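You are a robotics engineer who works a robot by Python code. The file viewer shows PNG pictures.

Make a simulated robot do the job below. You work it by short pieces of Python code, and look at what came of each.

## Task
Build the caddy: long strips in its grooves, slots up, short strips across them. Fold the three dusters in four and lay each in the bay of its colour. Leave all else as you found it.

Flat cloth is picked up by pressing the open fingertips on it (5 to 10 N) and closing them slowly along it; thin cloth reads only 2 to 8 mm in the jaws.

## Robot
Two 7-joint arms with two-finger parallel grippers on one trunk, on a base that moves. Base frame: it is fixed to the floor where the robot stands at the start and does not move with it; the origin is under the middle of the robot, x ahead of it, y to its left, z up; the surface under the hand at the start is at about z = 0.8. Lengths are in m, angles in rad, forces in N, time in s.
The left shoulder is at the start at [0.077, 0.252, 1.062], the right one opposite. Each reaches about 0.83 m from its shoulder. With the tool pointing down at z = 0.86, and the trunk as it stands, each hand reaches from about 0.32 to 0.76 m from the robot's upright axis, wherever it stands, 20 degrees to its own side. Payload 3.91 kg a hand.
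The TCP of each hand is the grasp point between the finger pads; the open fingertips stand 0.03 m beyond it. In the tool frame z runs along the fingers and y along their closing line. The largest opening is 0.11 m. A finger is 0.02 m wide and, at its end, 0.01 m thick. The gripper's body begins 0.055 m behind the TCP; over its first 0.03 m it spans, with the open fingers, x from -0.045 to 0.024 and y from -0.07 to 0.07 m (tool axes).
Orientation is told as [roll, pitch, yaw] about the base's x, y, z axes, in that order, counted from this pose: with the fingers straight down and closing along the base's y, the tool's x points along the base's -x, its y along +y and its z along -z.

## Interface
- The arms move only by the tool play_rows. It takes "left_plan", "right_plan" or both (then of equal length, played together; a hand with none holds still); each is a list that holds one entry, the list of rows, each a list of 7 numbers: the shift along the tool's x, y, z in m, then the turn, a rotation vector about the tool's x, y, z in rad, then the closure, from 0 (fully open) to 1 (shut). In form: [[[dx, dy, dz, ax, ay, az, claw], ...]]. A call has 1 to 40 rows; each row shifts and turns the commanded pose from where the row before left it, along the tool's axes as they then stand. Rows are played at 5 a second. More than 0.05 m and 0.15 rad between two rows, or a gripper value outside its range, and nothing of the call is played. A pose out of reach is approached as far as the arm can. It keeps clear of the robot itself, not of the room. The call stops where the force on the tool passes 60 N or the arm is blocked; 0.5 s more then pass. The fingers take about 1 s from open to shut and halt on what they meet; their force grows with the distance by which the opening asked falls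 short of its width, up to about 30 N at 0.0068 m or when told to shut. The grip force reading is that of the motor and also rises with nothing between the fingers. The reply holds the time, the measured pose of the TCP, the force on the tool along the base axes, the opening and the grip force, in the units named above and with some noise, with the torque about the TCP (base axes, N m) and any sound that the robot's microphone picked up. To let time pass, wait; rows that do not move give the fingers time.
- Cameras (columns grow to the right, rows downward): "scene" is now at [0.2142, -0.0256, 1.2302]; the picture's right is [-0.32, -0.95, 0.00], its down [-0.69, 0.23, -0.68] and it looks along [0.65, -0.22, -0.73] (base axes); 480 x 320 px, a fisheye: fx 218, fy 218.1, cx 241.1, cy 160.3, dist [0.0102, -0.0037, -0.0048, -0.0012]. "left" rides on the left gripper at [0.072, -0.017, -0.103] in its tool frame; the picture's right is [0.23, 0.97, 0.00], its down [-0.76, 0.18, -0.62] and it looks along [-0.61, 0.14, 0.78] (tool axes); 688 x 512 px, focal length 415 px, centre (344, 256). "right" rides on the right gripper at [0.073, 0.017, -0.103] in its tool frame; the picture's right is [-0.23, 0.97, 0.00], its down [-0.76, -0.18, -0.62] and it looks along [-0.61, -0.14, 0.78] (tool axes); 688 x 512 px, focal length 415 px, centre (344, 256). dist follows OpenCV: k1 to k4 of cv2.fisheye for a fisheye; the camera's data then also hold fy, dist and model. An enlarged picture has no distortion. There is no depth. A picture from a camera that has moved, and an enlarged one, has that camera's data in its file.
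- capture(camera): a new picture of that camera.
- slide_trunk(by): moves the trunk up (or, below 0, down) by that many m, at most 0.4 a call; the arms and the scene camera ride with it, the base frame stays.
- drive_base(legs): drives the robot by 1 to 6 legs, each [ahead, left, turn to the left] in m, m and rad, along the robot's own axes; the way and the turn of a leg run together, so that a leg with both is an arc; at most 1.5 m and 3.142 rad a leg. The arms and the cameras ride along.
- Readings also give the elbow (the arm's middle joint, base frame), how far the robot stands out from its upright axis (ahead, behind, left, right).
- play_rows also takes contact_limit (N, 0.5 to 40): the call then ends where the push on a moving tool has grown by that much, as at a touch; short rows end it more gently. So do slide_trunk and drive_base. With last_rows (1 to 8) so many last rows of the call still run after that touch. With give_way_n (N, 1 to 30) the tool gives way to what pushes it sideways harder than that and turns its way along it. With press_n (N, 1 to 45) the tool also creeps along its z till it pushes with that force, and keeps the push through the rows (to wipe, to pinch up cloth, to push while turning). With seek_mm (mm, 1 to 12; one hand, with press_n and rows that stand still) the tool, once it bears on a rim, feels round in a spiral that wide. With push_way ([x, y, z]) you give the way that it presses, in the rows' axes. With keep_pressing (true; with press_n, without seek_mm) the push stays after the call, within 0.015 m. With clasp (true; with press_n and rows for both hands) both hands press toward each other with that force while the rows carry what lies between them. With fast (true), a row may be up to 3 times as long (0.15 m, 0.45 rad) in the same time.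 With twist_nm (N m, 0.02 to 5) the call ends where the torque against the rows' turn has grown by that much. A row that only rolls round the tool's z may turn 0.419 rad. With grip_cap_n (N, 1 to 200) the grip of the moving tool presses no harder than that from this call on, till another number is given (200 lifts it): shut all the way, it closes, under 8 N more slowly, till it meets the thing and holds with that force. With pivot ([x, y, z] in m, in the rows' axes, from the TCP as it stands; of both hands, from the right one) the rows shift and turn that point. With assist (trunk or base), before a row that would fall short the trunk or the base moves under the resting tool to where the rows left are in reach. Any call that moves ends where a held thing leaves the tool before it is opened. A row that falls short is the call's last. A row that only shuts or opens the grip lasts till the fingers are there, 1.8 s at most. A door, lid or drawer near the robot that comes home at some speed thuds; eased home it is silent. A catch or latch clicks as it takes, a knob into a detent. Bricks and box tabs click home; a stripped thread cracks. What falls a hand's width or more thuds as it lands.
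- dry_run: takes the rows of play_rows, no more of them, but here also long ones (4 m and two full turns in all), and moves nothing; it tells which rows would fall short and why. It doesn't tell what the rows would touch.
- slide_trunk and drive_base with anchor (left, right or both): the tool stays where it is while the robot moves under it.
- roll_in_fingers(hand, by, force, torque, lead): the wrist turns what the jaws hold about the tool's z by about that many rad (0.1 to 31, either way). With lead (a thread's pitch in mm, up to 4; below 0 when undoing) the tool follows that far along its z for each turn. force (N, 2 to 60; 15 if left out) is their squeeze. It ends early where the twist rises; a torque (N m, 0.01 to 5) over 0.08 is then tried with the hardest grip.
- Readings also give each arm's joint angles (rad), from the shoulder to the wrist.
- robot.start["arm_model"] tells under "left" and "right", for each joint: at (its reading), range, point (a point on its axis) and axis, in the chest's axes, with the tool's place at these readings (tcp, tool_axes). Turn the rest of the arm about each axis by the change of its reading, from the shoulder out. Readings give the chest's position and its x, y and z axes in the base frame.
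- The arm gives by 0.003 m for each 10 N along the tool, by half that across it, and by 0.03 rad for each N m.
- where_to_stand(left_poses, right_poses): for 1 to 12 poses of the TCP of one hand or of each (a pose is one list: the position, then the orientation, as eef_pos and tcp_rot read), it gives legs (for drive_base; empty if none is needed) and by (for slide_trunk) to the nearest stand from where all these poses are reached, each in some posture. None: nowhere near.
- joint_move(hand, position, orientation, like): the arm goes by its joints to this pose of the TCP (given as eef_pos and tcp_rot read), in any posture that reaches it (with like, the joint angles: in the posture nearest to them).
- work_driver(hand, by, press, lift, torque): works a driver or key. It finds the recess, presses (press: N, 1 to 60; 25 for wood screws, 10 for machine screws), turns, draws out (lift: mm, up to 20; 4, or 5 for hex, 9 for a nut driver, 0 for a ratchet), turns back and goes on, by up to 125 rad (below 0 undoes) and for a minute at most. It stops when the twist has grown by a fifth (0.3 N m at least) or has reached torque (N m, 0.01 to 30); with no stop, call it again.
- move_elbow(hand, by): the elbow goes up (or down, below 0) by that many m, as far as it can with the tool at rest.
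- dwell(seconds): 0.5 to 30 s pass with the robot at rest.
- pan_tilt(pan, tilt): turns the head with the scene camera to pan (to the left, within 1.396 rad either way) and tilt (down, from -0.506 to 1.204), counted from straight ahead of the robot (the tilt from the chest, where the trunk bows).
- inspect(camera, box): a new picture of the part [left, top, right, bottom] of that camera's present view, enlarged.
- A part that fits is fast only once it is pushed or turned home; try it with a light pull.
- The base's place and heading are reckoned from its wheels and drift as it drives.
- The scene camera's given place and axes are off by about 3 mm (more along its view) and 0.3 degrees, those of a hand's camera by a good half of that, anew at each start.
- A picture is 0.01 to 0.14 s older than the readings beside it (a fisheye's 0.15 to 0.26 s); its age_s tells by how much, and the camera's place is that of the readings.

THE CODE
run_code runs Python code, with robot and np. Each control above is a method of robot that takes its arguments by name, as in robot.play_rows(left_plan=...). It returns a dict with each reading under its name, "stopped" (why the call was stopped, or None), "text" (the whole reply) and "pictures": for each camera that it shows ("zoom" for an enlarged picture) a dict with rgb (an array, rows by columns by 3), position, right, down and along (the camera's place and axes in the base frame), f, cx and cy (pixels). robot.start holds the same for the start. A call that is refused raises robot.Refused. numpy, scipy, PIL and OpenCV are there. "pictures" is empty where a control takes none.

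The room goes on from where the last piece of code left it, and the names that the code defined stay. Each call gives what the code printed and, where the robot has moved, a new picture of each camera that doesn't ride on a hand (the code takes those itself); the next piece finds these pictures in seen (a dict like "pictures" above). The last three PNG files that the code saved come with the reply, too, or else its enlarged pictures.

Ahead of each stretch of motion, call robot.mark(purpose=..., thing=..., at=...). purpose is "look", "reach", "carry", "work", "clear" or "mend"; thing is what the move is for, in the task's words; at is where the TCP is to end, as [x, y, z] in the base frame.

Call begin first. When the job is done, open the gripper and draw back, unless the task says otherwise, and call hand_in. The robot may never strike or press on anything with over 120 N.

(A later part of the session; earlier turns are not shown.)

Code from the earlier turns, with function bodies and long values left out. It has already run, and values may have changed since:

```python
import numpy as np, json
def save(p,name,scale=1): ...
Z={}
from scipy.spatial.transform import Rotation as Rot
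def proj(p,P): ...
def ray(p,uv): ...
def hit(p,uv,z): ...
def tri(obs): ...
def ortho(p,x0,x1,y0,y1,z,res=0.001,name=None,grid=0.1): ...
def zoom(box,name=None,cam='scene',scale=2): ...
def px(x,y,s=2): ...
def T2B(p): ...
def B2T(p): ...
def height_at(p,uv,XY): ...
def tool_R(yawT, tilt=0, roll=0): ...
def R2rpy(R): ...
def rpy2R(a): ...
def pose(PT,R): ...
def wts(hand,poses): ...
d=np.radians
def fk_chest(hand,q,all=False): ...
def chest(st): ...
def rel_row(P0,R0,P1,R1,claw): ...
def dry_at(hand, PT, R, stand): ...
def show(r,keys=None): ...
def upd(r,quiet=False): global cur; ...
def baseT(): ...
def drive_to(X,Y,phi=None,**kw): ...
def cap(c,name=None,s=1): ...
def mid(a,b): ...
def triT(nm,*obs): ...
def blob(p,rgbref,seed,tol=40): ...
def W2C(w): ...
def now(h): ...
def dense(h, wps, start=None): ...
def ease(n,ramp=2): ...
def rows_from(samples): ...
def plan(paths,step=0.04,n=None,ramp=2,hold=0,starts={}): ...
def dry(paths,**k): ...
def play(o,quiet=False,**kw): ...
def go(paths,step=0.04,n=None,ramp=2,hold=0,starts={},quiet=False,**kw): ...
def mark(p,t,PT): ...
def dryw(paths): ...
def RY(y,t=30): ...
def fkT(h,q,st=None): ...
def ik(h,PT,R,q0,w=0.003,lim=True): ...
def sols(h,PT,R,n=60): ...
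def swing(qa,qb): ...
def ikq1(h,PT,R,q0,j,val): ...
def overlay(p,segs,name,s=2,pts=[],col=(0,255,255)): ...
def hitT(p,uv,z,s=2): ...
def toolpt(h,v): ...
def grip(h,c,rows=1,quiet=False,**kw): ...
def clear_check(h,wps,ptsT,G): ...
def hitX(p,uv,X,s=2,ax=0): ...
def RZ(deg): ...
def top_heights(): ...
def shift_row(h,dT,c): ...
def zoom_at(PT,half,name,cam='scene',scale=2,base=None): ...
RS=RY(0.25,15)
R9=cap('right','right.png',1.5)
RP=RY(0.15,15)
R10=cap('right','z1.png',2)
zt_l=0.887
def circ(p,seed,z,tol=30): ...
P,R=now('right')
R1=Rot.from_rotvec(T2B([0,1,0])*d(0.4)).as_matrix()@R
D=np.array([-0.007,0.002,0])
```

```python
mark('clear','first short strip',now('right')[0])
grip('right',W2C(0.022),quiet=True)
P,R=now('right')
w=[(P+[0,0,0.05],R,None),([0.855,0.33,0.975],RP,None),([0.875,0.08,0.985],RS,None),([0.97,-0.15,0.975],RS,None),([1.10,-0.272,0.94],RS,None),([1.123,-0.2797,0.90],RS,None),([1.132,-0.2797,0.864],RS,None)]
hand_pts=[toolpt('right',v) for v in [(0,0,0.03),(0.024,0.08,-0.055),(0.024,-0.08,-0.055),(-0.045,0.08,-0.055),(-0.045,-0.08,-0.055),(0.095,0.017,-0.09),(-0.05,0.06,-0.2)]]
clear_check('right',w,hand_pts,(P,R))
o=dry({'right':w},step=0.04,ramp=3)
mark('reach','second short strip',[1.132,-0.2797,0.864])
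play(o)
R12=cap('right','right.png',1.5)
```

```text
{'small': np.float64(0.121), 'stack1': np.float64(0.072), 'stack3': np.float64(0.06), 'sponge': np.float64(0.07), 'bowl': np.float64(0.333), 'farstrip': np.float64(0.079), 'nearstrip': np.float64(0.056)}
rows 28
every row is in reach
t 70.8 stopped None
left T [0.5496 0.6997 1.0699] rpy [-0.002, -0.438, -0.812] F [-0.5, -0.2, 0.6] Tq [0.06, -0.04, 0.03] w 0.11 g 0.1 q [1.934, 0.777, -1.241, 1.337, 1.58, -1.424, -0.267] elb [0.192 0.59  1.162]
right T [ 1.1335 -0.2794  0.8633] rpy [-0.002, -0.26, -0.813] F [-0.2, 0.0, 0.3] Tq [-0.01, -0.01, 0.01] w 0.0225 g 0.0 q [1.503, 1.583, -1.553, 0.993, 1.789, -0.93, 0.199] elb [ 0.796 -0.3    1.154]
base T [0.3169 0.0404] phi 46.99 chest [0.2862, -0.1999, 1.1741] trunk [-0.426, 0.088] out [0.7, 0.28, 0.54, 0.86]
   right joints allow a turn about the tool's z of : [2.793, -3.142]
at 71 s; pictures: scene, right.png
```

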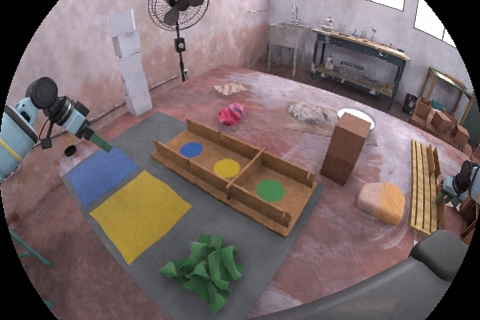

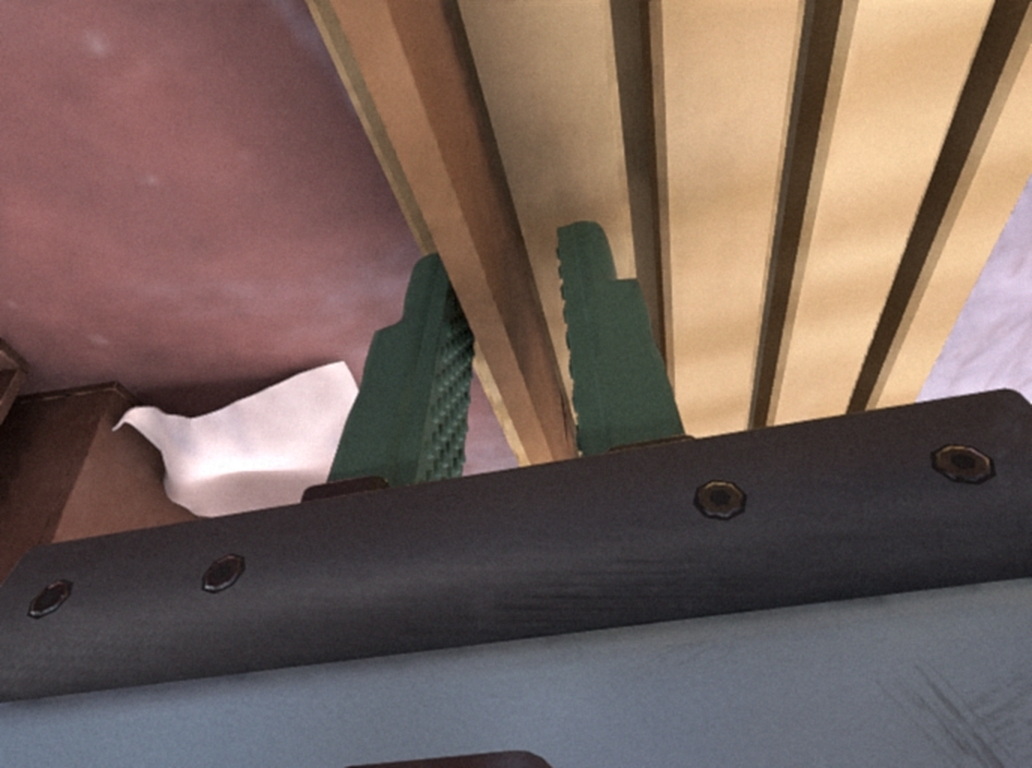

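```python
grip('right',1.0,quiet=True)
GP,GR=now('right'); print(GP)
stripT=[[x,GP[1],z] for x in np.linspace(1.025,1.237,12) for z in (0.808,0.869)]
RP=RY(0.2,14.7)
w=[(GP+[-0.001,0,0.03],RS,None),([1.10,-0.26,0.965],RS,None),([0.92,-0.08,0.995],RS,None),([0.856,0.14,0.99],RP,None),([0.8505,0.228,0.975],RP,None),([0.8505,0.2425,0.948],RP,None)]
clear_check('right',w,stripT,(GP,GR))
o=dry({'right':w},step=0.04,ramp=3,hold=1)
mark('carry','second short strip',[0.8505,0.2425,0.948])
play(o)
Z['sN']=zoom_at([0.767,0.245,0.89],20,'z1.png')
Z['sF']=zoom_at([0.939,0.245,0.89],20,'z2.png')
R13=cap('right','z3.png',2)
```

```text
[ 1.134  -0.2802  0.8633]
{'small': np.float64(0.073), 'stack1': np.float64(0.145), 'stack3': np.float64(0.14), 'sponge': np.float64(0.057), 'bowl': np.float64(0.355), 'farstrip': np.float64(0.007), 'nearstrip': np.float64(0.008)}
rows 22
every row is in reach
t 76.3 stopped None
left T [0.5496 0.6997 1.0697] rpy [-0.002, -0.436, -0.812] F [-0.6, -0.3, 0.5] Tq [0.06, -0.05, 0.03] w 0.11 g 0.0 q [1.932, 0.777, -1.241, 1.337, 1.58, -1.422, -0.267] elb [0.192 0.59  1.162]
right T [0.8488 0.2427 0.9498] rpy [0.003, -0.258, -0.81] F [-0.4, -0.3, -0.3] Tq [0.04, -0.05, 0.02] w 0.0055 g 30.0 q [1.716, 0.798, -1.323, 1.894, 1.157, -1.747, 1.84] elb [ 0.865 -0.059  1.106]
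base T [0.3169 0.0404] phi 46.99 chest [0.2862, -0.1999, 1.1743] trunk [-0.426, 0.088] out [0.7, 0.28, 0.54, 0.54]
   right joints allow a turn about the tool's z of : [1.222, -4.887]
at 76 s; pictures: scene, z1.png, z2.png, z3.png
```

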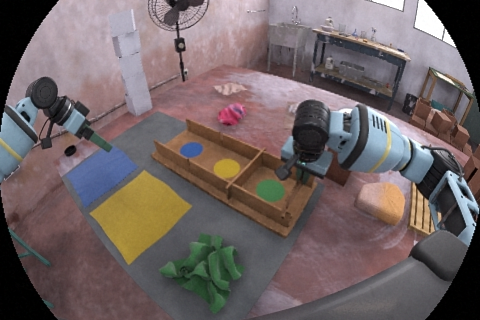

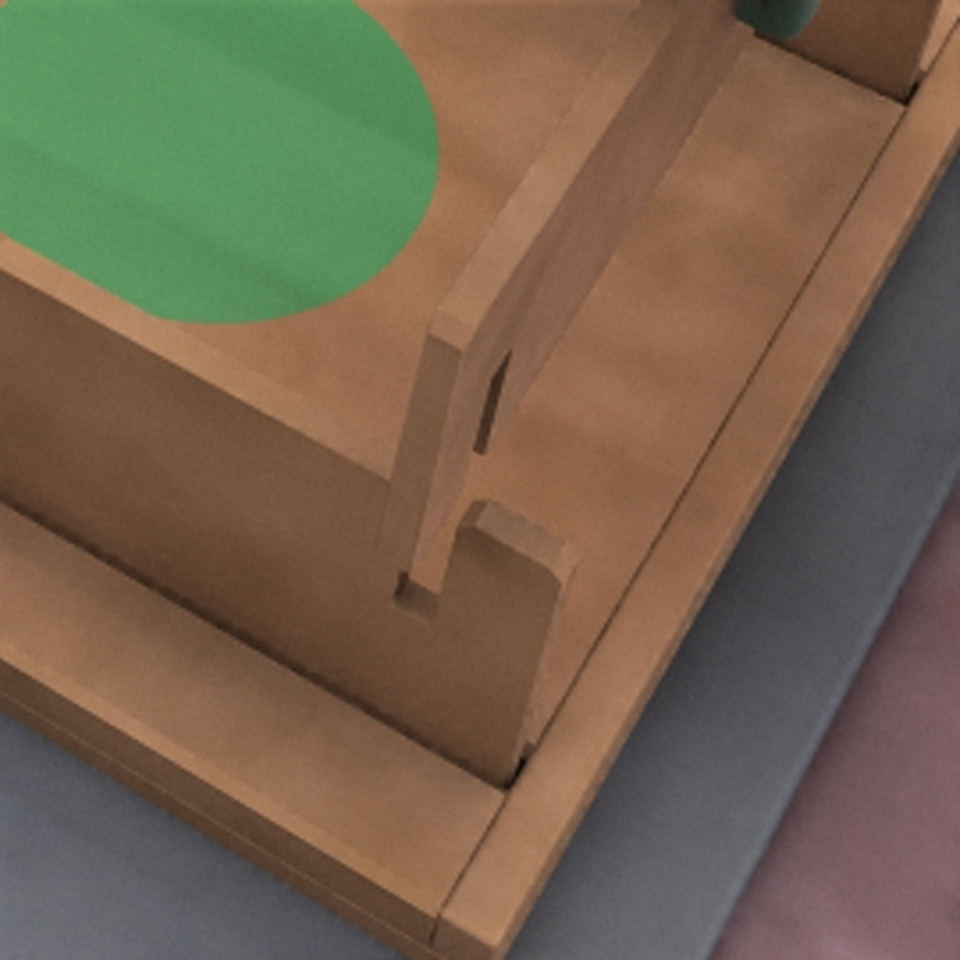

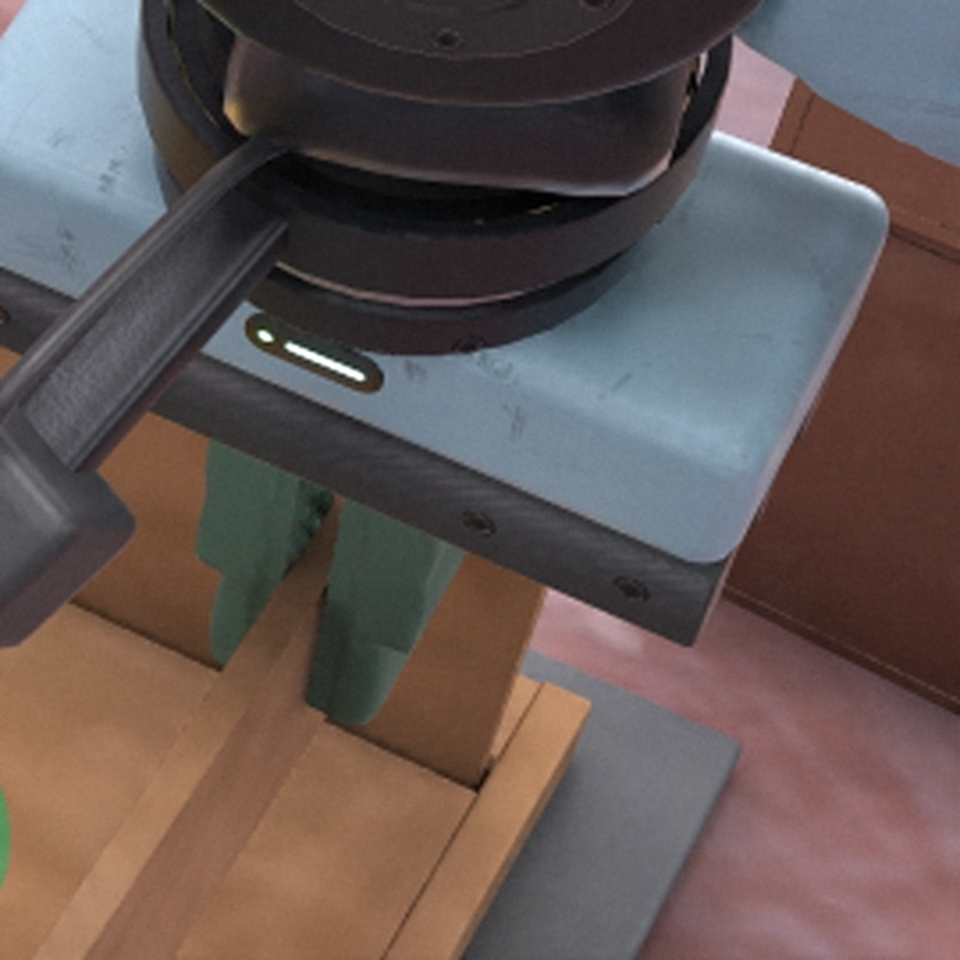

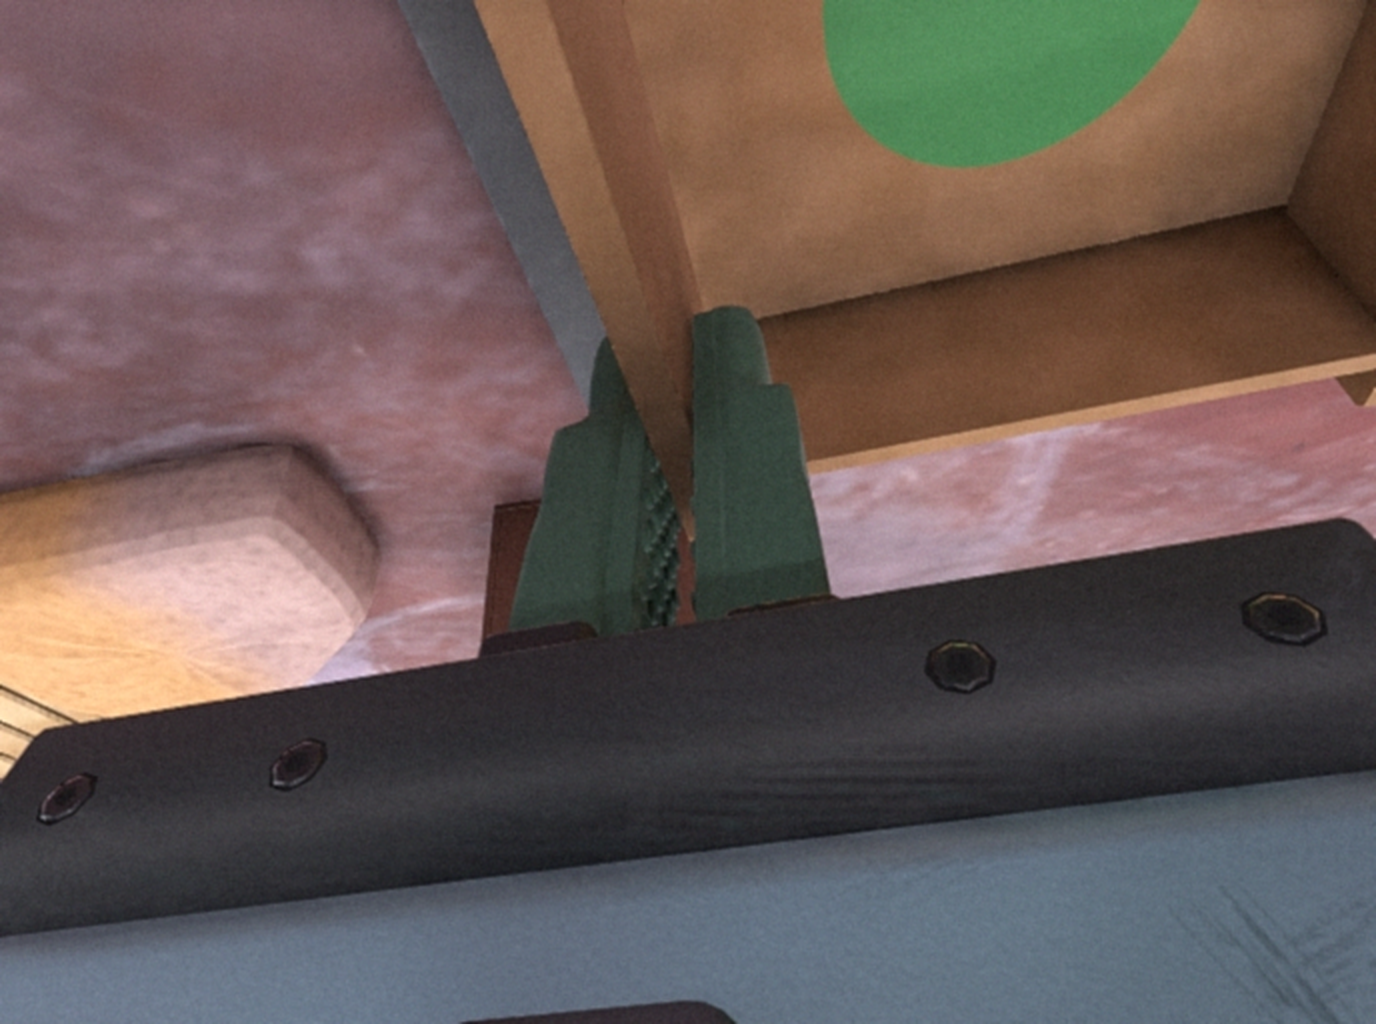

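```python
P,R=now('right'); print(P,B2T(R[:,1]),B2T(R[:,2]))
for z in [0.823,0.825]:
    g,rg=circ(R13,(500,25),z); a=hitT(R13,(758,320),z); b=hitT(R13,(1286,206),z)
    print(z,g,rg,'edge',a,b,np.degrees(np.arctan2(*(b-a)[1::-1])),'centre X',a[0]+0.005-0.086,'slotY',g[1]-0.086,b[1]+0.0027-0.172)
print('near long slot',hitX(Z['sN'],(394,602),0.7626),hitX(Z['sN'],(432,625),0.7626),'tab top',hitT(Z['sN'],(474,527),0.887),hitT(Z['sN'],(492,500),0.887))
for z in [0.954,0.957]:
    a=hitT(Z['sN'],(439,311),z); b=hitT(Z['sN'],(475,329),z); print(z,'top flat start',a,b,'slot top',hitX(Z['sN'],(498,377),b[1],ax=1),hitX(Z['sN'],(511,350),b[1],ax=1))
```

```text
[0.8488 0.2427 0.9498] [-0.005   1.      0.0029] [ 0.2551  0.0041 -0.9669]
0.823 [0.8478 0.33  ] 0.0449608147738332 edge [0.93   0.2564 0.823 ] [0.9293 0.4143 0.823 ] 90.23857957000985 centre X 0.8489799491813969 slotY 0.24395920129488555 0.24496807991986502
0.825 [0.8468 0.3293] 0.04452891453583901 edge [0.9283 0.2564 0.825 ] [0.9276 0.4128 0.825 ] 90.2385795700098 centre X 0.8472611869080617 slotY 0.2432867589677806 0.24348575403248174
near long slot [0.7626 0.2517 0.8563] [0.7626 0.2451 0.856 ] tab top [0.7614 0.2424 0.887 ] [0.7672 0.2422 0.887 ]
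0.954 top flat start [0.744  0.2497 0.954 ] [0.7441 0.2445 0.954 ] slot top [0.7616 0.2445 0.9229] [0.7648 0.2445 0.9257]
0.957 top flat start [0.7418 0.2491 0.957 ] [0.7419 0.2439 0.957 ] slot top [0.7592 0.2439 0.9262] [0.7624 0.2439 0.9289]
at 76 s; pictures: none, as the robot has not moved
```

```python
P,R=now('right'); D=np.array([0.002,0.001,0])
mark('carry','second short strip',P+D+[0,0,-0.069])
r=go({'right':[(P+D+[0,0,-0.004],R,None),(P+D+[0,0,-0.083],R,None)]},step=0.005,ramp=0,contact_limit=15)
Z['sN']=zoom_at([0.78,0.245,0.86],22,'z1.png')
```

```text
t 79.4 stopped stopped in row 13 (right hand): the force on the tool changed by as much as was asked; the commanded pose now lies on the row's line, as far along as the tool got
left T [0.5493 0.6996 1.0703] rpy [-0.002, -0.438, -0.812] F [-0.3, 0.3, 0.2] Tq [-0.02, -0.04, 0.0] w 0.11 g 0.0 q [1.934, 0.777, -1.241, 1.337, 1.58, -1.424, -0.267] elb [0.192 0.59  1.162]
right T [0.8533 0.2435 0.9007] rpy [0.003, -0.26, -0.813] F [-2.4, 0.3, -2.4] Tq [-0.02, -0.02, 0.05] w 0.0055 g 30.0 q [1.627, 0.791, -1.351, 1.852, 1.066, -1.665, 1.827] elb [ 0.86  -0.061  1.082]
base T [0.3167 0.0404] phi 46.99 chest [0.2859, -0.1998, 1.1742] trunk [-0.427, 0.087] out [0.7, 0.28, 0.54, 0.54]
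   right joints allow a turn about the tool's z of : [1.222, -4.887]
   stopped in row 13 (right hand) : the force on the tool changed by as much as was asked; the commanded pose now lies on the row's line, as far along as the tool got
at 79 s; pictures: scene, z1.png
```

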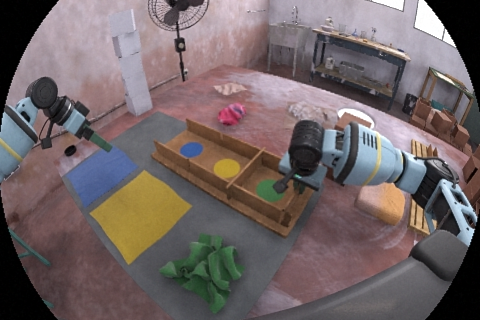

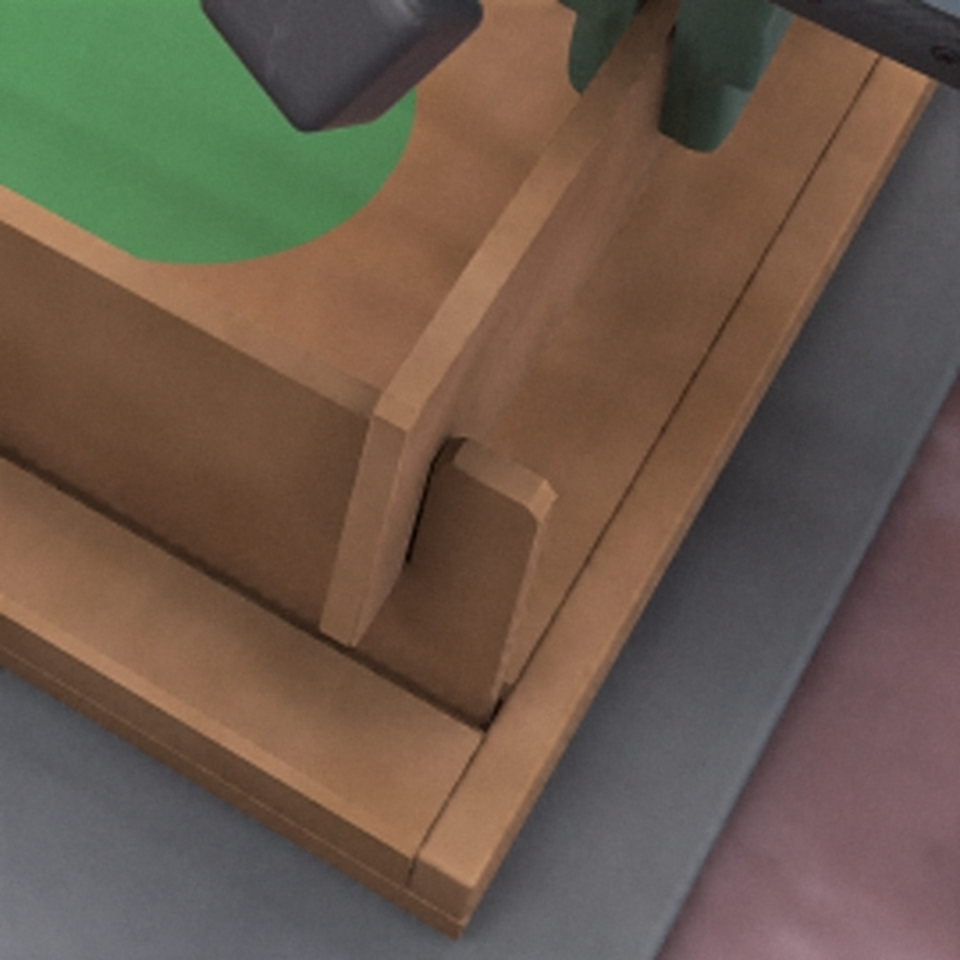

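```python
P,R=now('right')
mark('work','second short strip',P+[0,0,-0.02])
r=go({'right':[(P+[-0.0007,0,-0.034],R,None)]},step=0.004,ramp=0,contact_limit=32)
Z['sN']=zoom_at([0.78,0.245,0.86],22,'z1.png')
R14=cap('right','z2.png',1.5)
```

```text
t 81.4 stopped None
left T [0.5481 0.6986 1.0708] rpy [0.0, -0.438, -0.812] F [-0.4, 0.0, 0.2] Tq [0.02, -0.06, 0.02] w 0.11 g 0.0 q [1.93, 0.777, -1.243, 1.337, 1.58, -1.422, -0.267] elb [0.192 0.59  1.162]
right T [0.8522 0.2433 0.88  ] rpy [0.005, -0.272, -0.815] F [-6.0, -2.4, 23.1] Tq [-0.16, 0.11, 0.0] w 0.0055 g 30.2 q [1.587, 0.78, -1.365, 1.833, 1.018, -1.634, 1.833] elb [ 0.856 -0.06   1.072]
base T [0.3169 0.0404] phi 46.99 chest [0.2836, -0.1992, 1.1745] trunk [-0.427, 0.087] out [0.7, 0.28, 0.54, 0.53]
   right joints allow a turn about the tool's z of : [1.571, -4.887]
at 81 s; pictures: scene, z1.png, z2.png
```

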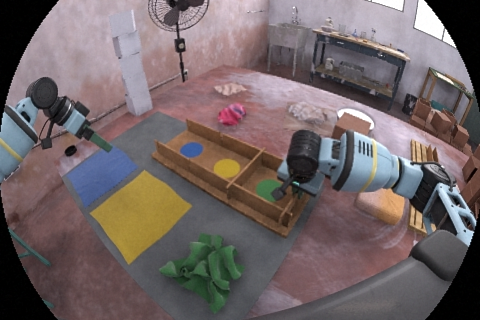

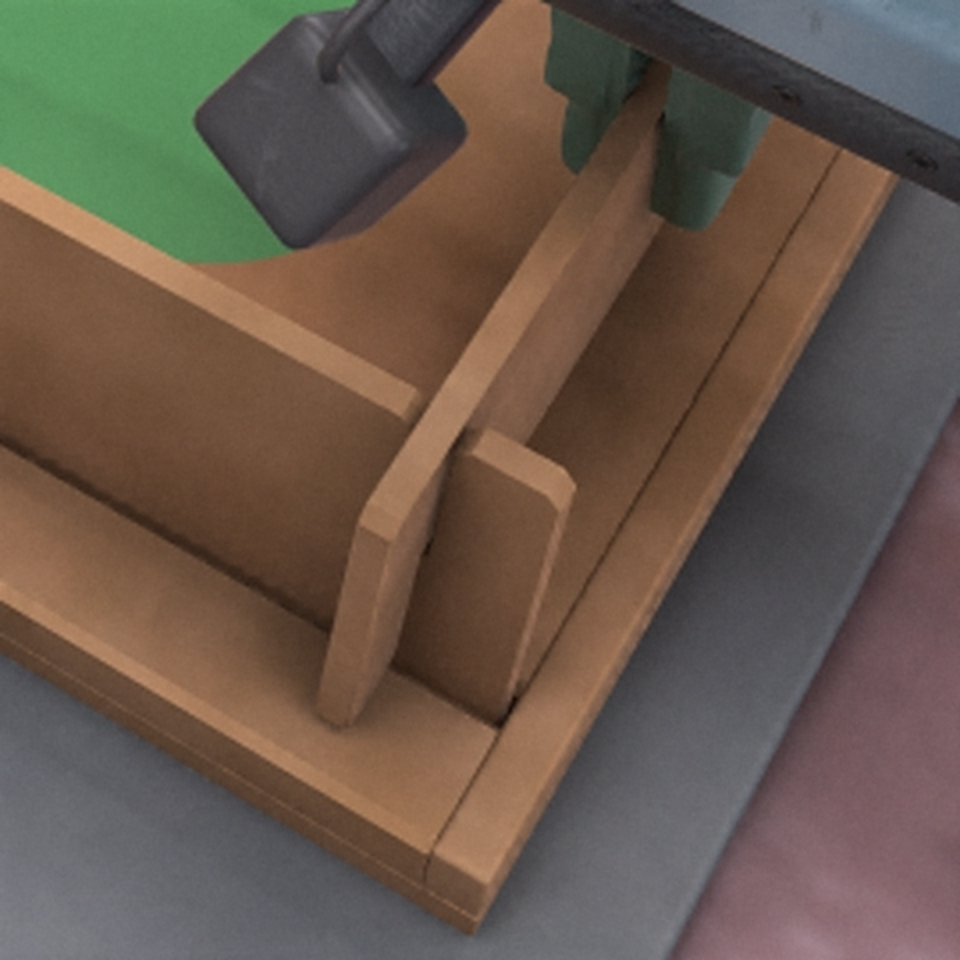

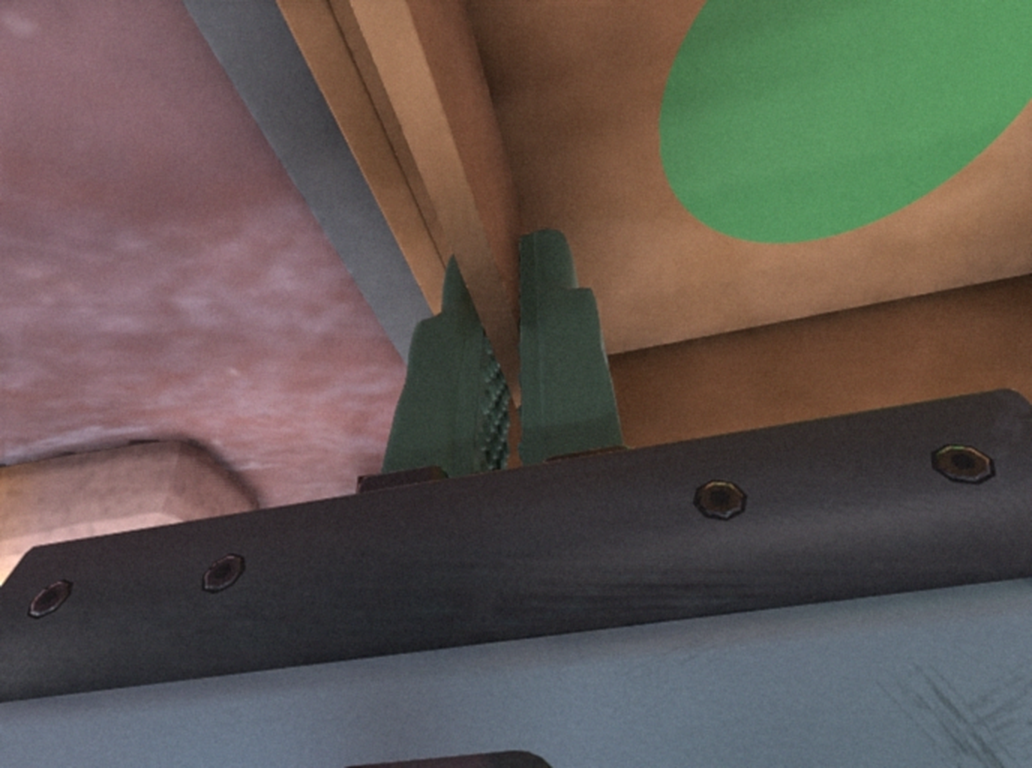

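```python
mark('clear','second short strip',now('right')[0])
play({'right':[shift_row('right',[0,0,0.0125],1.0),[0,0,0,0,0,0,W2C(0.022)]]})
print('stack',hitT(R12,(122,383),0.803,1.5),hitT(R12,(22,396),0.803,1.5),hitT(R12,(22,368),0.803,1.5),hitT(R9,(122,313),0.803,1.5),hitT(R9,(42,296),0.803,1.5),hitT(R9,(0,245),0.803,1.5))
for X,Y,t in [(1.27,-0.245,55),(1.28,-0.245,55),(1.29,-0.245,55),(1.30,-0.245,55),(1.28,-0.28,55),(1.26,-0.28,55),(1.25,-0.28,55),(1.24,-0.28,55)]:
    print(X,Y,t,wts('right',[pose([X,Y,0.872],tool_R(0,d(t)))]))
for st in [(0.317,0.04),(0.325,-0.02)]:
  for X,Y in [(1.285,-0.245),(1.30,-0.245),(1.31,-0.245),(1.285,-0.28),(1.30,-0.28)]:
    r=dry_at('right',[X,Y,0.872],tool_R(0,d(55)),(st[0],st[1],d(47))); print(st,X,Y,r['text'][:150])
```

```text
t 82.2 stopped None
left T [0.5492 0.6997 1.0703] rpy [-0.002, -0.438, -0.812] F [-0.4, 0.0, 0.4] Tq [0.02, -0.04, 0.01] w 0.11 g 0.1 q [1.934, 0.777, -1.241, 1.337, 1.58, -1.424, -0.267] elb [0.192 0.59  1.162]
right T [0.8534 0.2441 0.881 ] rpy [0.007, -0.26, -0.817] F [-0.3, -0.1, 0.3] Tq [0.01, -0.04, 0.02] w 0.0216 g 0.1 q [1.587, 0.784, -1.354, 1.834, 1.03, -1.634, 1.827] elb [ 0.857 -0.061  1.072]
base T [0.3169 0.0405] phi 46.99 chest [0.2857, -0.1997, 1.1739] trunk [-0.427, 0.087] out [0.7, 0.28, 0.54, 0.54]
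   right joints allow a turn about the tool's z of : [1.571, -4.887]
stack [ 1.1796 -0.4298  0.803 ] [ 1.1761 -0.4678  0.803 ] [ 1.163 -0.455  0.803] [ 1.1826 -0.4314  0.803 ] [ 1.1648 -0.4556  0.803 ] [ 1.1376 -0.4491  0.803 ]
1.27 -0.245 55 (array([0.317, 0.041]), np.float64(47.0), -0.2)
1.28 -0.245 55 (array([0.317, 0.041]), np.float64(47.0), -0.2)
1.29 -0.245 55 (array([0.317, 0.041]), np.float64(47.0), -0.2)
1.3 -0.245 55 (array([0.317, 0.041]), np.float64(47.0), -0.2)
1.28 -0.28 55 (array([0.317, 0.041]), np.float64(47.0), -0.2)
1.26 -0.28 55 (array([0.317, 0.041]), np.float64(47.0), -0.2)
1.25 -0.28 55 (array([0.317, 0.041]), np.float64(47.0), -0.2)
1.24 -0.28 55 (array([0.317, 0.041]), np.float64(47.0), -0.2)
(0.317, 0.04) 1.285 -0.245 every row is in reach
(0.317, 0.04) 1.3 -0.245 right hand would fall short: row 1 (row 1: the arm is stretched; short by 0.018 m and 0.017 rad; the last pose is in reach with the trunk moved by -0.
(0.317, 0.04) 1.31 -0.245 right hand would fall short: row 1 (row 1: the arm is stretched; short by 0.03 m and 0.035 rad; the last pose is in reach with the trunk moved by -0.1
(0.317, 0.04) 1.285 -0.28 right hand would fall short: row 1 (row 1: the arm is stretched; short by 0.01 m and 0.017 rad; the last pose is in reach with the trunk moved by -0.0
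(0.317, 0.04) 1.3 -0.28 right hand would fall short: row 1 (row 1: the arm is stretched; short by 0.029 m and 0.035 rad; the last pose is in reach with the trunk moved by -0.
(0.325, -0.02) 1.285 -0.245 every row is in reach
(0.325, -0.02) 1.3 -0.245 every row is in reach
(0.325, -0.02) 1.31 -0.245 right hand would fall short: row 1 (row 1: the arm is stretched; short by 0.006 m and 0.0 rad; the last pose is in reach with the trunk moved by -0.05
(0.325, -0.02) 1.285 -0.28 every row is in reach
(0.325, -0.02) 1.3 -0.28 every row is in reach
at 82 s; pictures: scene
```

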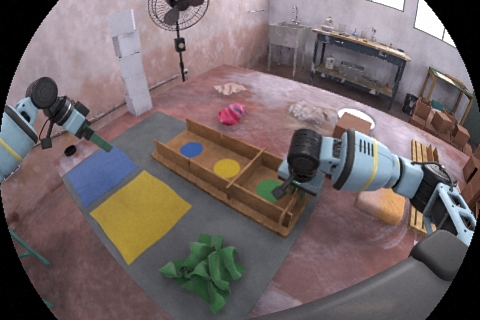

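```python
P,R=now('right'); RF=RY(0.25,55)
w=[(P+[0,0,0.05],R,None),([0.885,0.08,0.985],RY(0,22),None),([1.03,-0.12,0.98],RY(0,40),None),([1.18,-0.18,0.935],RY(0.25,53),None),([1.232,-0.185,0.905],RF,None)]
hand_pts=[toolpt('right',v) for v in [(0,0,0.03),(0.024,0.08,-0.055),(0.024,-0.08,-0.055),(-0.045,0.08,-0.055),(-0.045,-0.08,-0.055),(0.095,0.017,-0.09),(0.06,0.0,-0.2)]]
clear_check('right',w,hand_pts,(P,R))
o=dry({'right':w},step=0.04,ramp=3)
```

```text
{'small': np.float64(0.11), 'stack1': np.float64(0.176), 'stack3': np.float64(0.155), 'sponge': np.float64(0.055), 'bowl': np.float64(0.24), 'farstrip': np.float64(0.072), 'nearstrip': np.float64(0.062)}
rows 23
every row is in reach
at 82 s; pictures: scene
```

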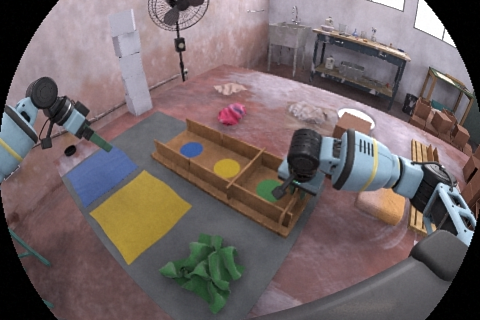

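```python
mark('reach','third short strip',[1.238,-0.245,0.905])
play(o)
upd(drive_to(0.323,-0.02))
R15=cap('right','right.png',2)
```

```text
t 87.1 stopped None
left T [0.5494 0.7002 1.07  ] rpy [-0.002, -0.438, -0.812] F [-0.3, -0.2, 0.6] Tq [0.06, -0.01, 0.03] w 0.11 g 0.1 q [1.93, 0.777, -1.243, 1.337, 1.58, -1.422, -0.267] elb [0.192 0.59  1.162]
right T [ 1.2335 -0.1843  0.9045] rpy [-0.002, -0.958, -0.81] F [-2.2, 0.3, 0.1] Tq [-0.03, -0.17, 0.15] w 0.0216 g 0.1 q [1.454, 1.489, -1.503, 1.15, 0.7, -0.415, 1.251] elb [ 0.811 -0.278  1.14 ]
base T [0.3169 0.0404] phi 46.99 chest [0.2857, -0.1999, 1.1747] trunk [-0.427, 0.087] out [0.7, 0.28, 0.54, 0.86]
   right joints allow a turn about the tool's z of : [1.745, -4.363]
t 88.5 stopped None
left T [0.5556 0.6385 1.0703] rpy [-0.002, -0.438, -0.812] F [-0.5, -0.1, 1.0] Tq [0.05, -0.02, 0.03] w 0.11 g 0.1 q [1.93, 0.777, -1.243, 1.337, 1.58, -1.422, -0.267] elb [0.198 0.529 1.162]
right T [ 1.2398 -0.2451  0.9045] rpy [0.0, -0.958, -0.81] F [-2.2, -0.2, 0.0] Tq [0.01, -0.16, 0.18] w 0.0216 g 0.0 q [1.454, 1.489, -1.503, 1.152, 0.698, -0.417, 1.253] elb [ 0.818 -0.338  1.14 ]
base T [ 0.3254 -0.0193] phi 46.59 chest [0.2455, -0.2466, 1.1747] trunk [-0.428, 0.087] out [0.7, 0.28, 0.54, 0.86]
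at 89 s; pictures: scene, right.png
```

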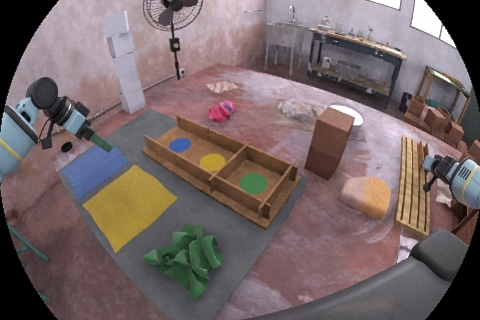

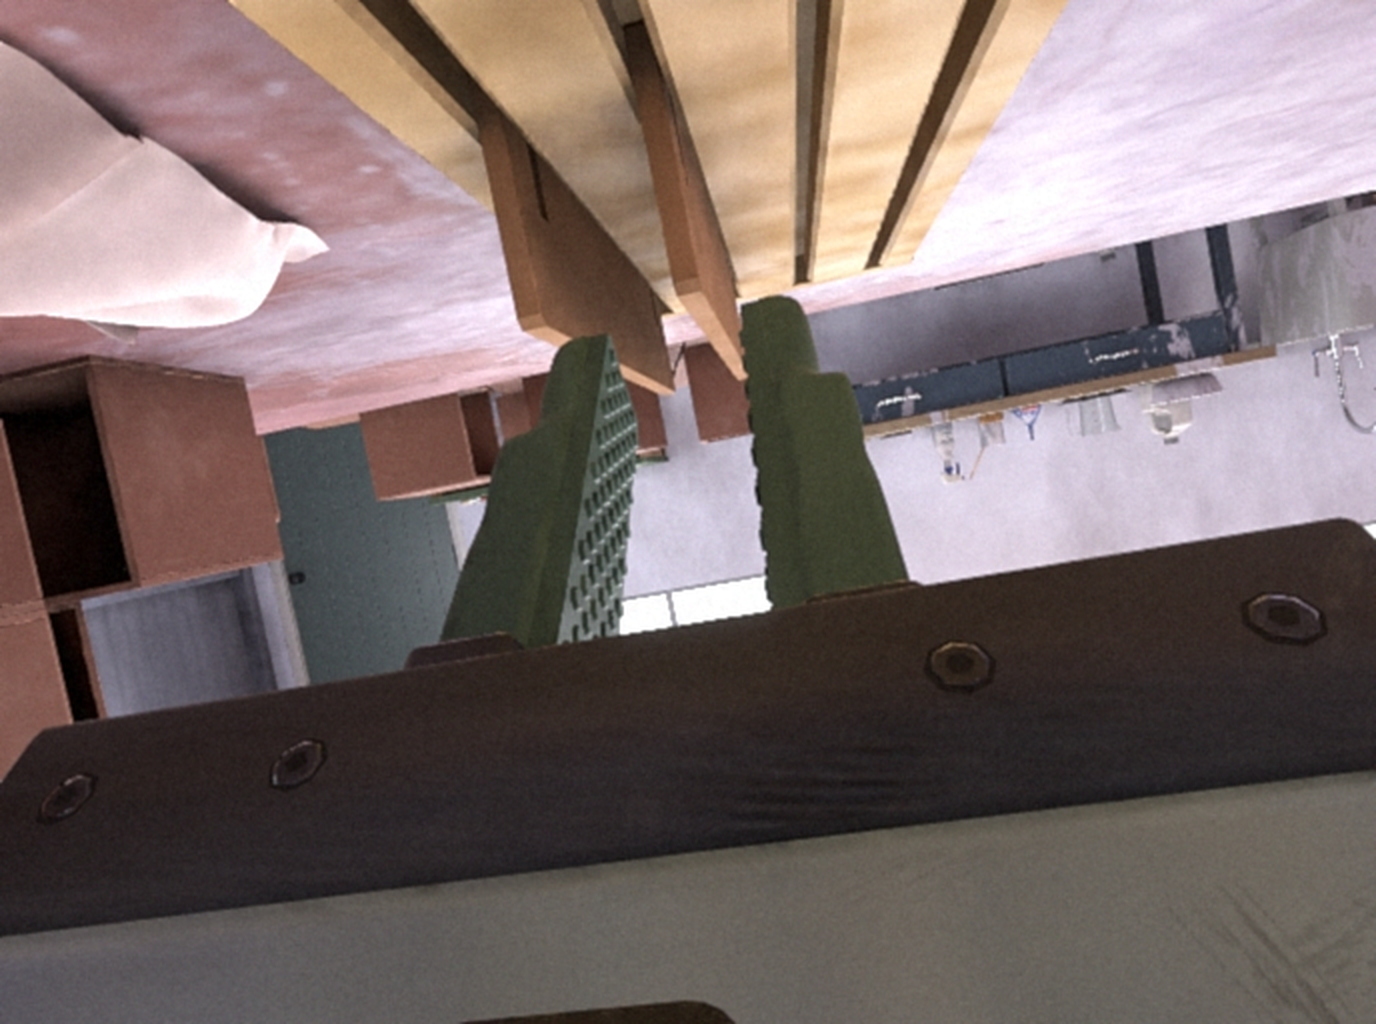

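```python
for z in [0.867,0.869]:
    print(z,'3f near top',hitT(R15,mid((680,294),(701,290)),z),'4f near',hitT(R15,mid((524,331),(545,327)),z),'4f far',hitT(R15,mid((662,394),(672,392)),z))
print('3f bottom',hitT(R15,mid((622,27),(641,22)),0.809))
for z in [0.821,0.823]:
    a=hitT(R15,(1068,0),z); b=hitT(R15,(913,262),z); print('rack left edge',a,b,np.degrees(np.arctan2(*(b-a)[1::-1])))
dryw({'right':[([1.27,-0.245,0.878],RF,None),([1.293,-0.245,0.868],RF,None),([1.2,-0.245,0.868],RF,None),([1.09,-0.245,0.868],RF,None),([1.14,-0.245,0.88],RY(0.25,35),None),([1.2,-0.245,0.864],RY(0.25,18),None)]})
```

```text
0.867 3f near top [ 1.2893 -0.243   0.867 ] 4f near [ 1.292  -0.2787  0.867 ] 4f far [ 1.4872 -0.2793  0.867 ]
0.869 3f near top [ 1.2799 -0.2422  0.869 ] 4f near [ 1.2825 -0.276   0.869 ] 4f far [ 1.4672 -0.2765  0.869 ]
3f bottom [ 1.2919 -0.2451  0.809 ]
rack left edge [ 1.3041 -0.1541  0.821 ] [ 1.5491 -0.1525  0.821 ] 0.35606267506894007
rack left edge [ 1.2995 -0.1558  0.823 ] [ 1.5387 -0.1543  0.823 ] 0.3560626750689659
every row is in reach
at 89 s; pictures: scene
```

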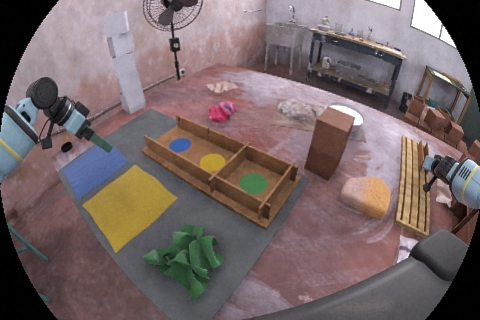

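```python
mark('reach','third short strip',[1.292,-0.2442,0.868])
go({'right':[([1.27,-0.2443,0.879],RF,None),([1.292,-0.2442,0.868],RF,None)]},step=0.025,quiet=True)
grip('right',1.0)
R16=cap('right','right.png',1.5)
```

```text
t 90.5 stopped None
left T [0.5557 0.6389 1.0699] rpy [-0.002, -0.436, -0.812] F [-0.4, 0.0, 0.3] Tq [0.03, -0.05, 0.02] w 0.11 g 0.1 q [1.93, 0.777, -1.243, 1.337, 1.58, -1.422, -0.267] elb [0.198 0.529 1.162]
right T [ 1.2924 -0.2446  0.8679] rpy [-0.003, -0.958, -0.812] F [-3.2, -0.4, 0.2] Tq [-0.03, -0.1, 0.05] w 0.005 g 30.6 q [1.477, 1.196, -1.578, 0.593, 1.33, -0.234, 0.627] elb [ 0.851 -0.259  1.093]
base T [ 0.3253 -0.0196] phi 46.59 chest [0.2458, -0.2463, 1.1747] trunk [-0.428, 0.087] out [0.7, 0.28, 0.54, 0.89]
   left_mean force : [-0.49, 0.01, 0.36]
   right_mean force : [-2.49, -0.16, 0.1]
   right joints allow a turn about the tool's z of : [2.443, -3.84]
at 91 s; pictures: scene, right.png
```

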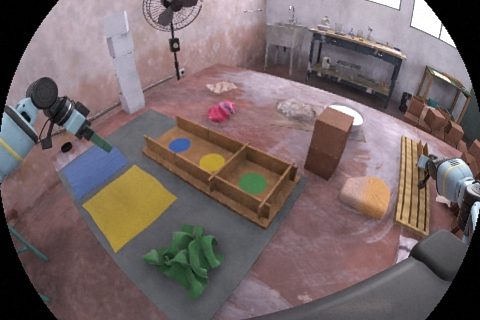

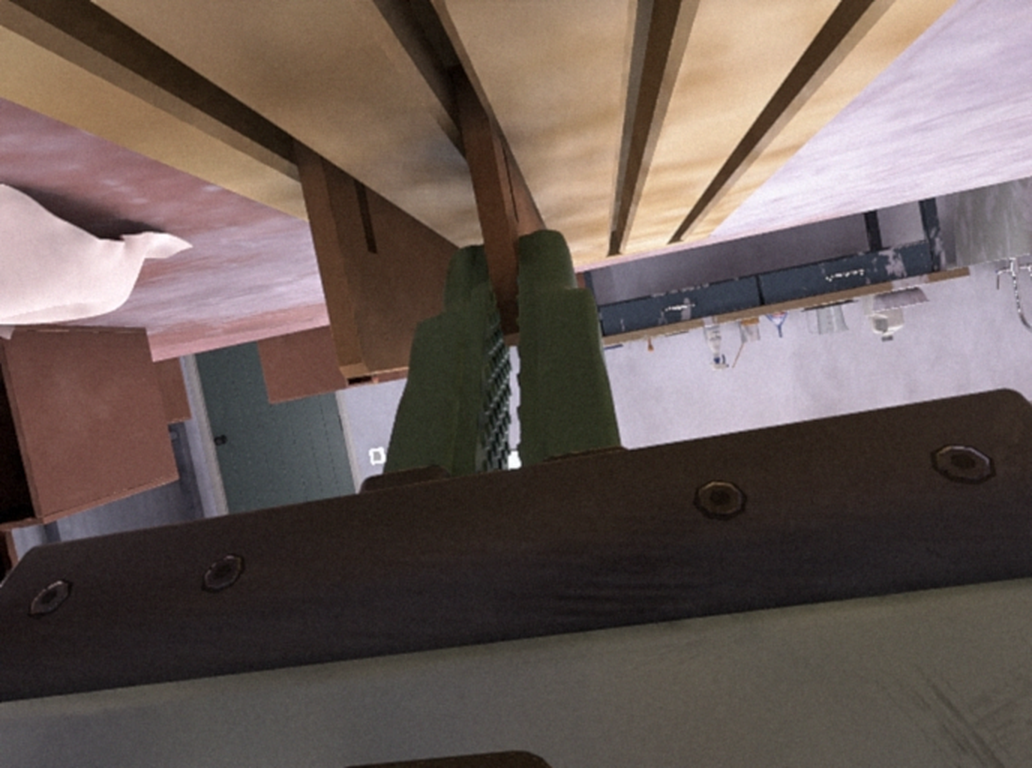

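```python
P,R=now('right')
mark('carry','third short strip',P+[-0.2,-0.001,0.002])
go({'right':[(P+[-0.02,0,0.002],R,None),(P+[-0.2,-0.001,0.002],R,None)]},step=0.022)
R16=cap('right','right.png',1.5)
Z['a']=zoom_at([1.2,-0.245,0.85],40,'z1.png')
```

```text
t 92.8 stopped None
left T [0.5555 0.6392 1.0698] rpy [-0.002, -0.438, -0.812] F [-0.4, 0.0, 0.2] Tq [0.02, -0.04, 0.01] w 0.11 g 0.1 q [1.934, 0.777, -1.241, 1.337, 1.58, -1.424, -0.267] elb [0.198 0.529 1.162]
right T [ 1.0921 -0.2453  0.8697] rpy [0.005, -0.958, -0.814] F [-0.5, 1.8, 0.2] Tq [0.1, -0.19, 0.15] w 0.005 g 30.2 q [1.293, 1.768, -1.623, 1.799, 0.056, -0.667, 2.035] elb [ 0.767 -0.398  1.188]
base T [ 0.3253 -0.0196] phi 46.59 chest [0.2462, -0.2465, 1.174] trunk [-0.428, 0.087] out [0.7, 0.28, 0.54, 0.74]
   right joints allow a turn about the tool's z of : [1.047, -6.283]
at 93 s; pictures: scene, right.png, z1.png
```

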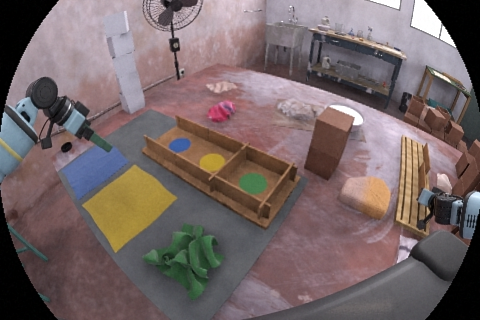

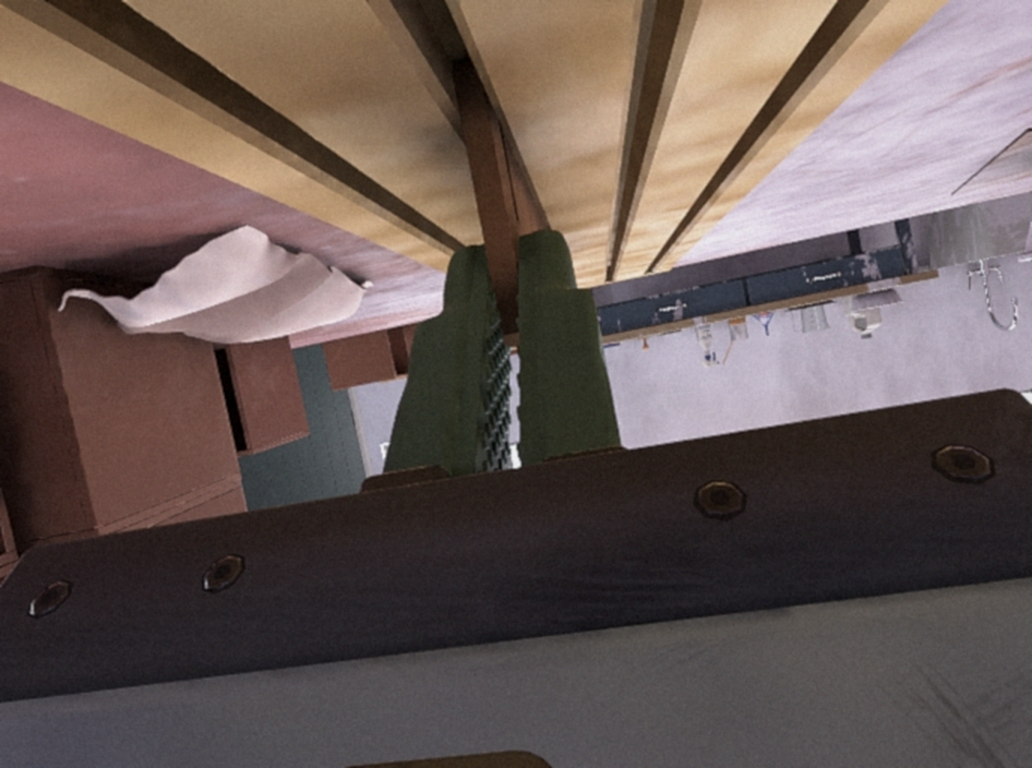

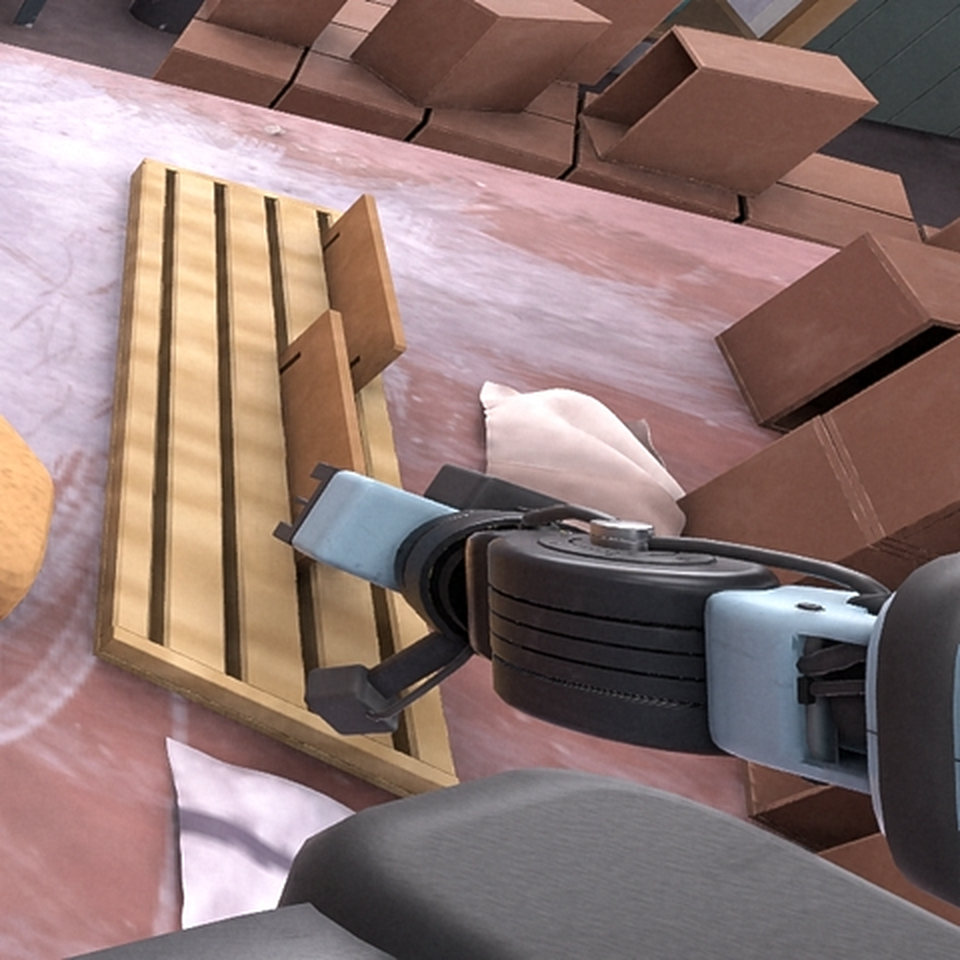

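```python
grip('right',W2C(0.022),quiet=True)
RS=RY(0.25,16)
mark('reach','third short strip',[1.2015,-0.245,0.864])
o=dry({'right':[([1.14,-0.245,0.872],RY(0.25,35),None),([1.2015,-0.245,0.864],RS,None)]},step=0.035)
play(o)
R17=cap('right','right.png',1.5)
```

```text
rows 8
every row is in reach
t 95.9 stopped None
left T [0.5554 0.6387 1.0701] rpy [-0.002, -0.438, -0.811] F [-0.4, 0.0, 0.2] Tq [0.01, -0.05, 0.01] w 0.11 g 0.0 q [1.934, 0.777, -1.241, 1.337, 1.58, -1.424, -0.267] elb [0.198 0.529 1.162]
right T [ 1.201  -0.2439  0.8644] rpy [-0.004, -0.281, -0.805] F [-0.3, -0.2, 0.1] Tq [0.01, -0.03, 0.01] w 0.022 g 0.1 q [1.415, 1.257, -1.127, 0.686, 1.48, -1.1, 0.22] elb [ 0.848 -0.276  1.107]
base T [ 0.3253 -0.0196] phi 46.59 chest [0.2458, -0.2467, 1.1741] trunk [-0.428, 0.087] out [0.7, 0.28, 0.54, 0.84]
   right joints allow a turn about the tool's z of : [2.793, -3.142]
at 96 s; pictures: scene, right.png
```

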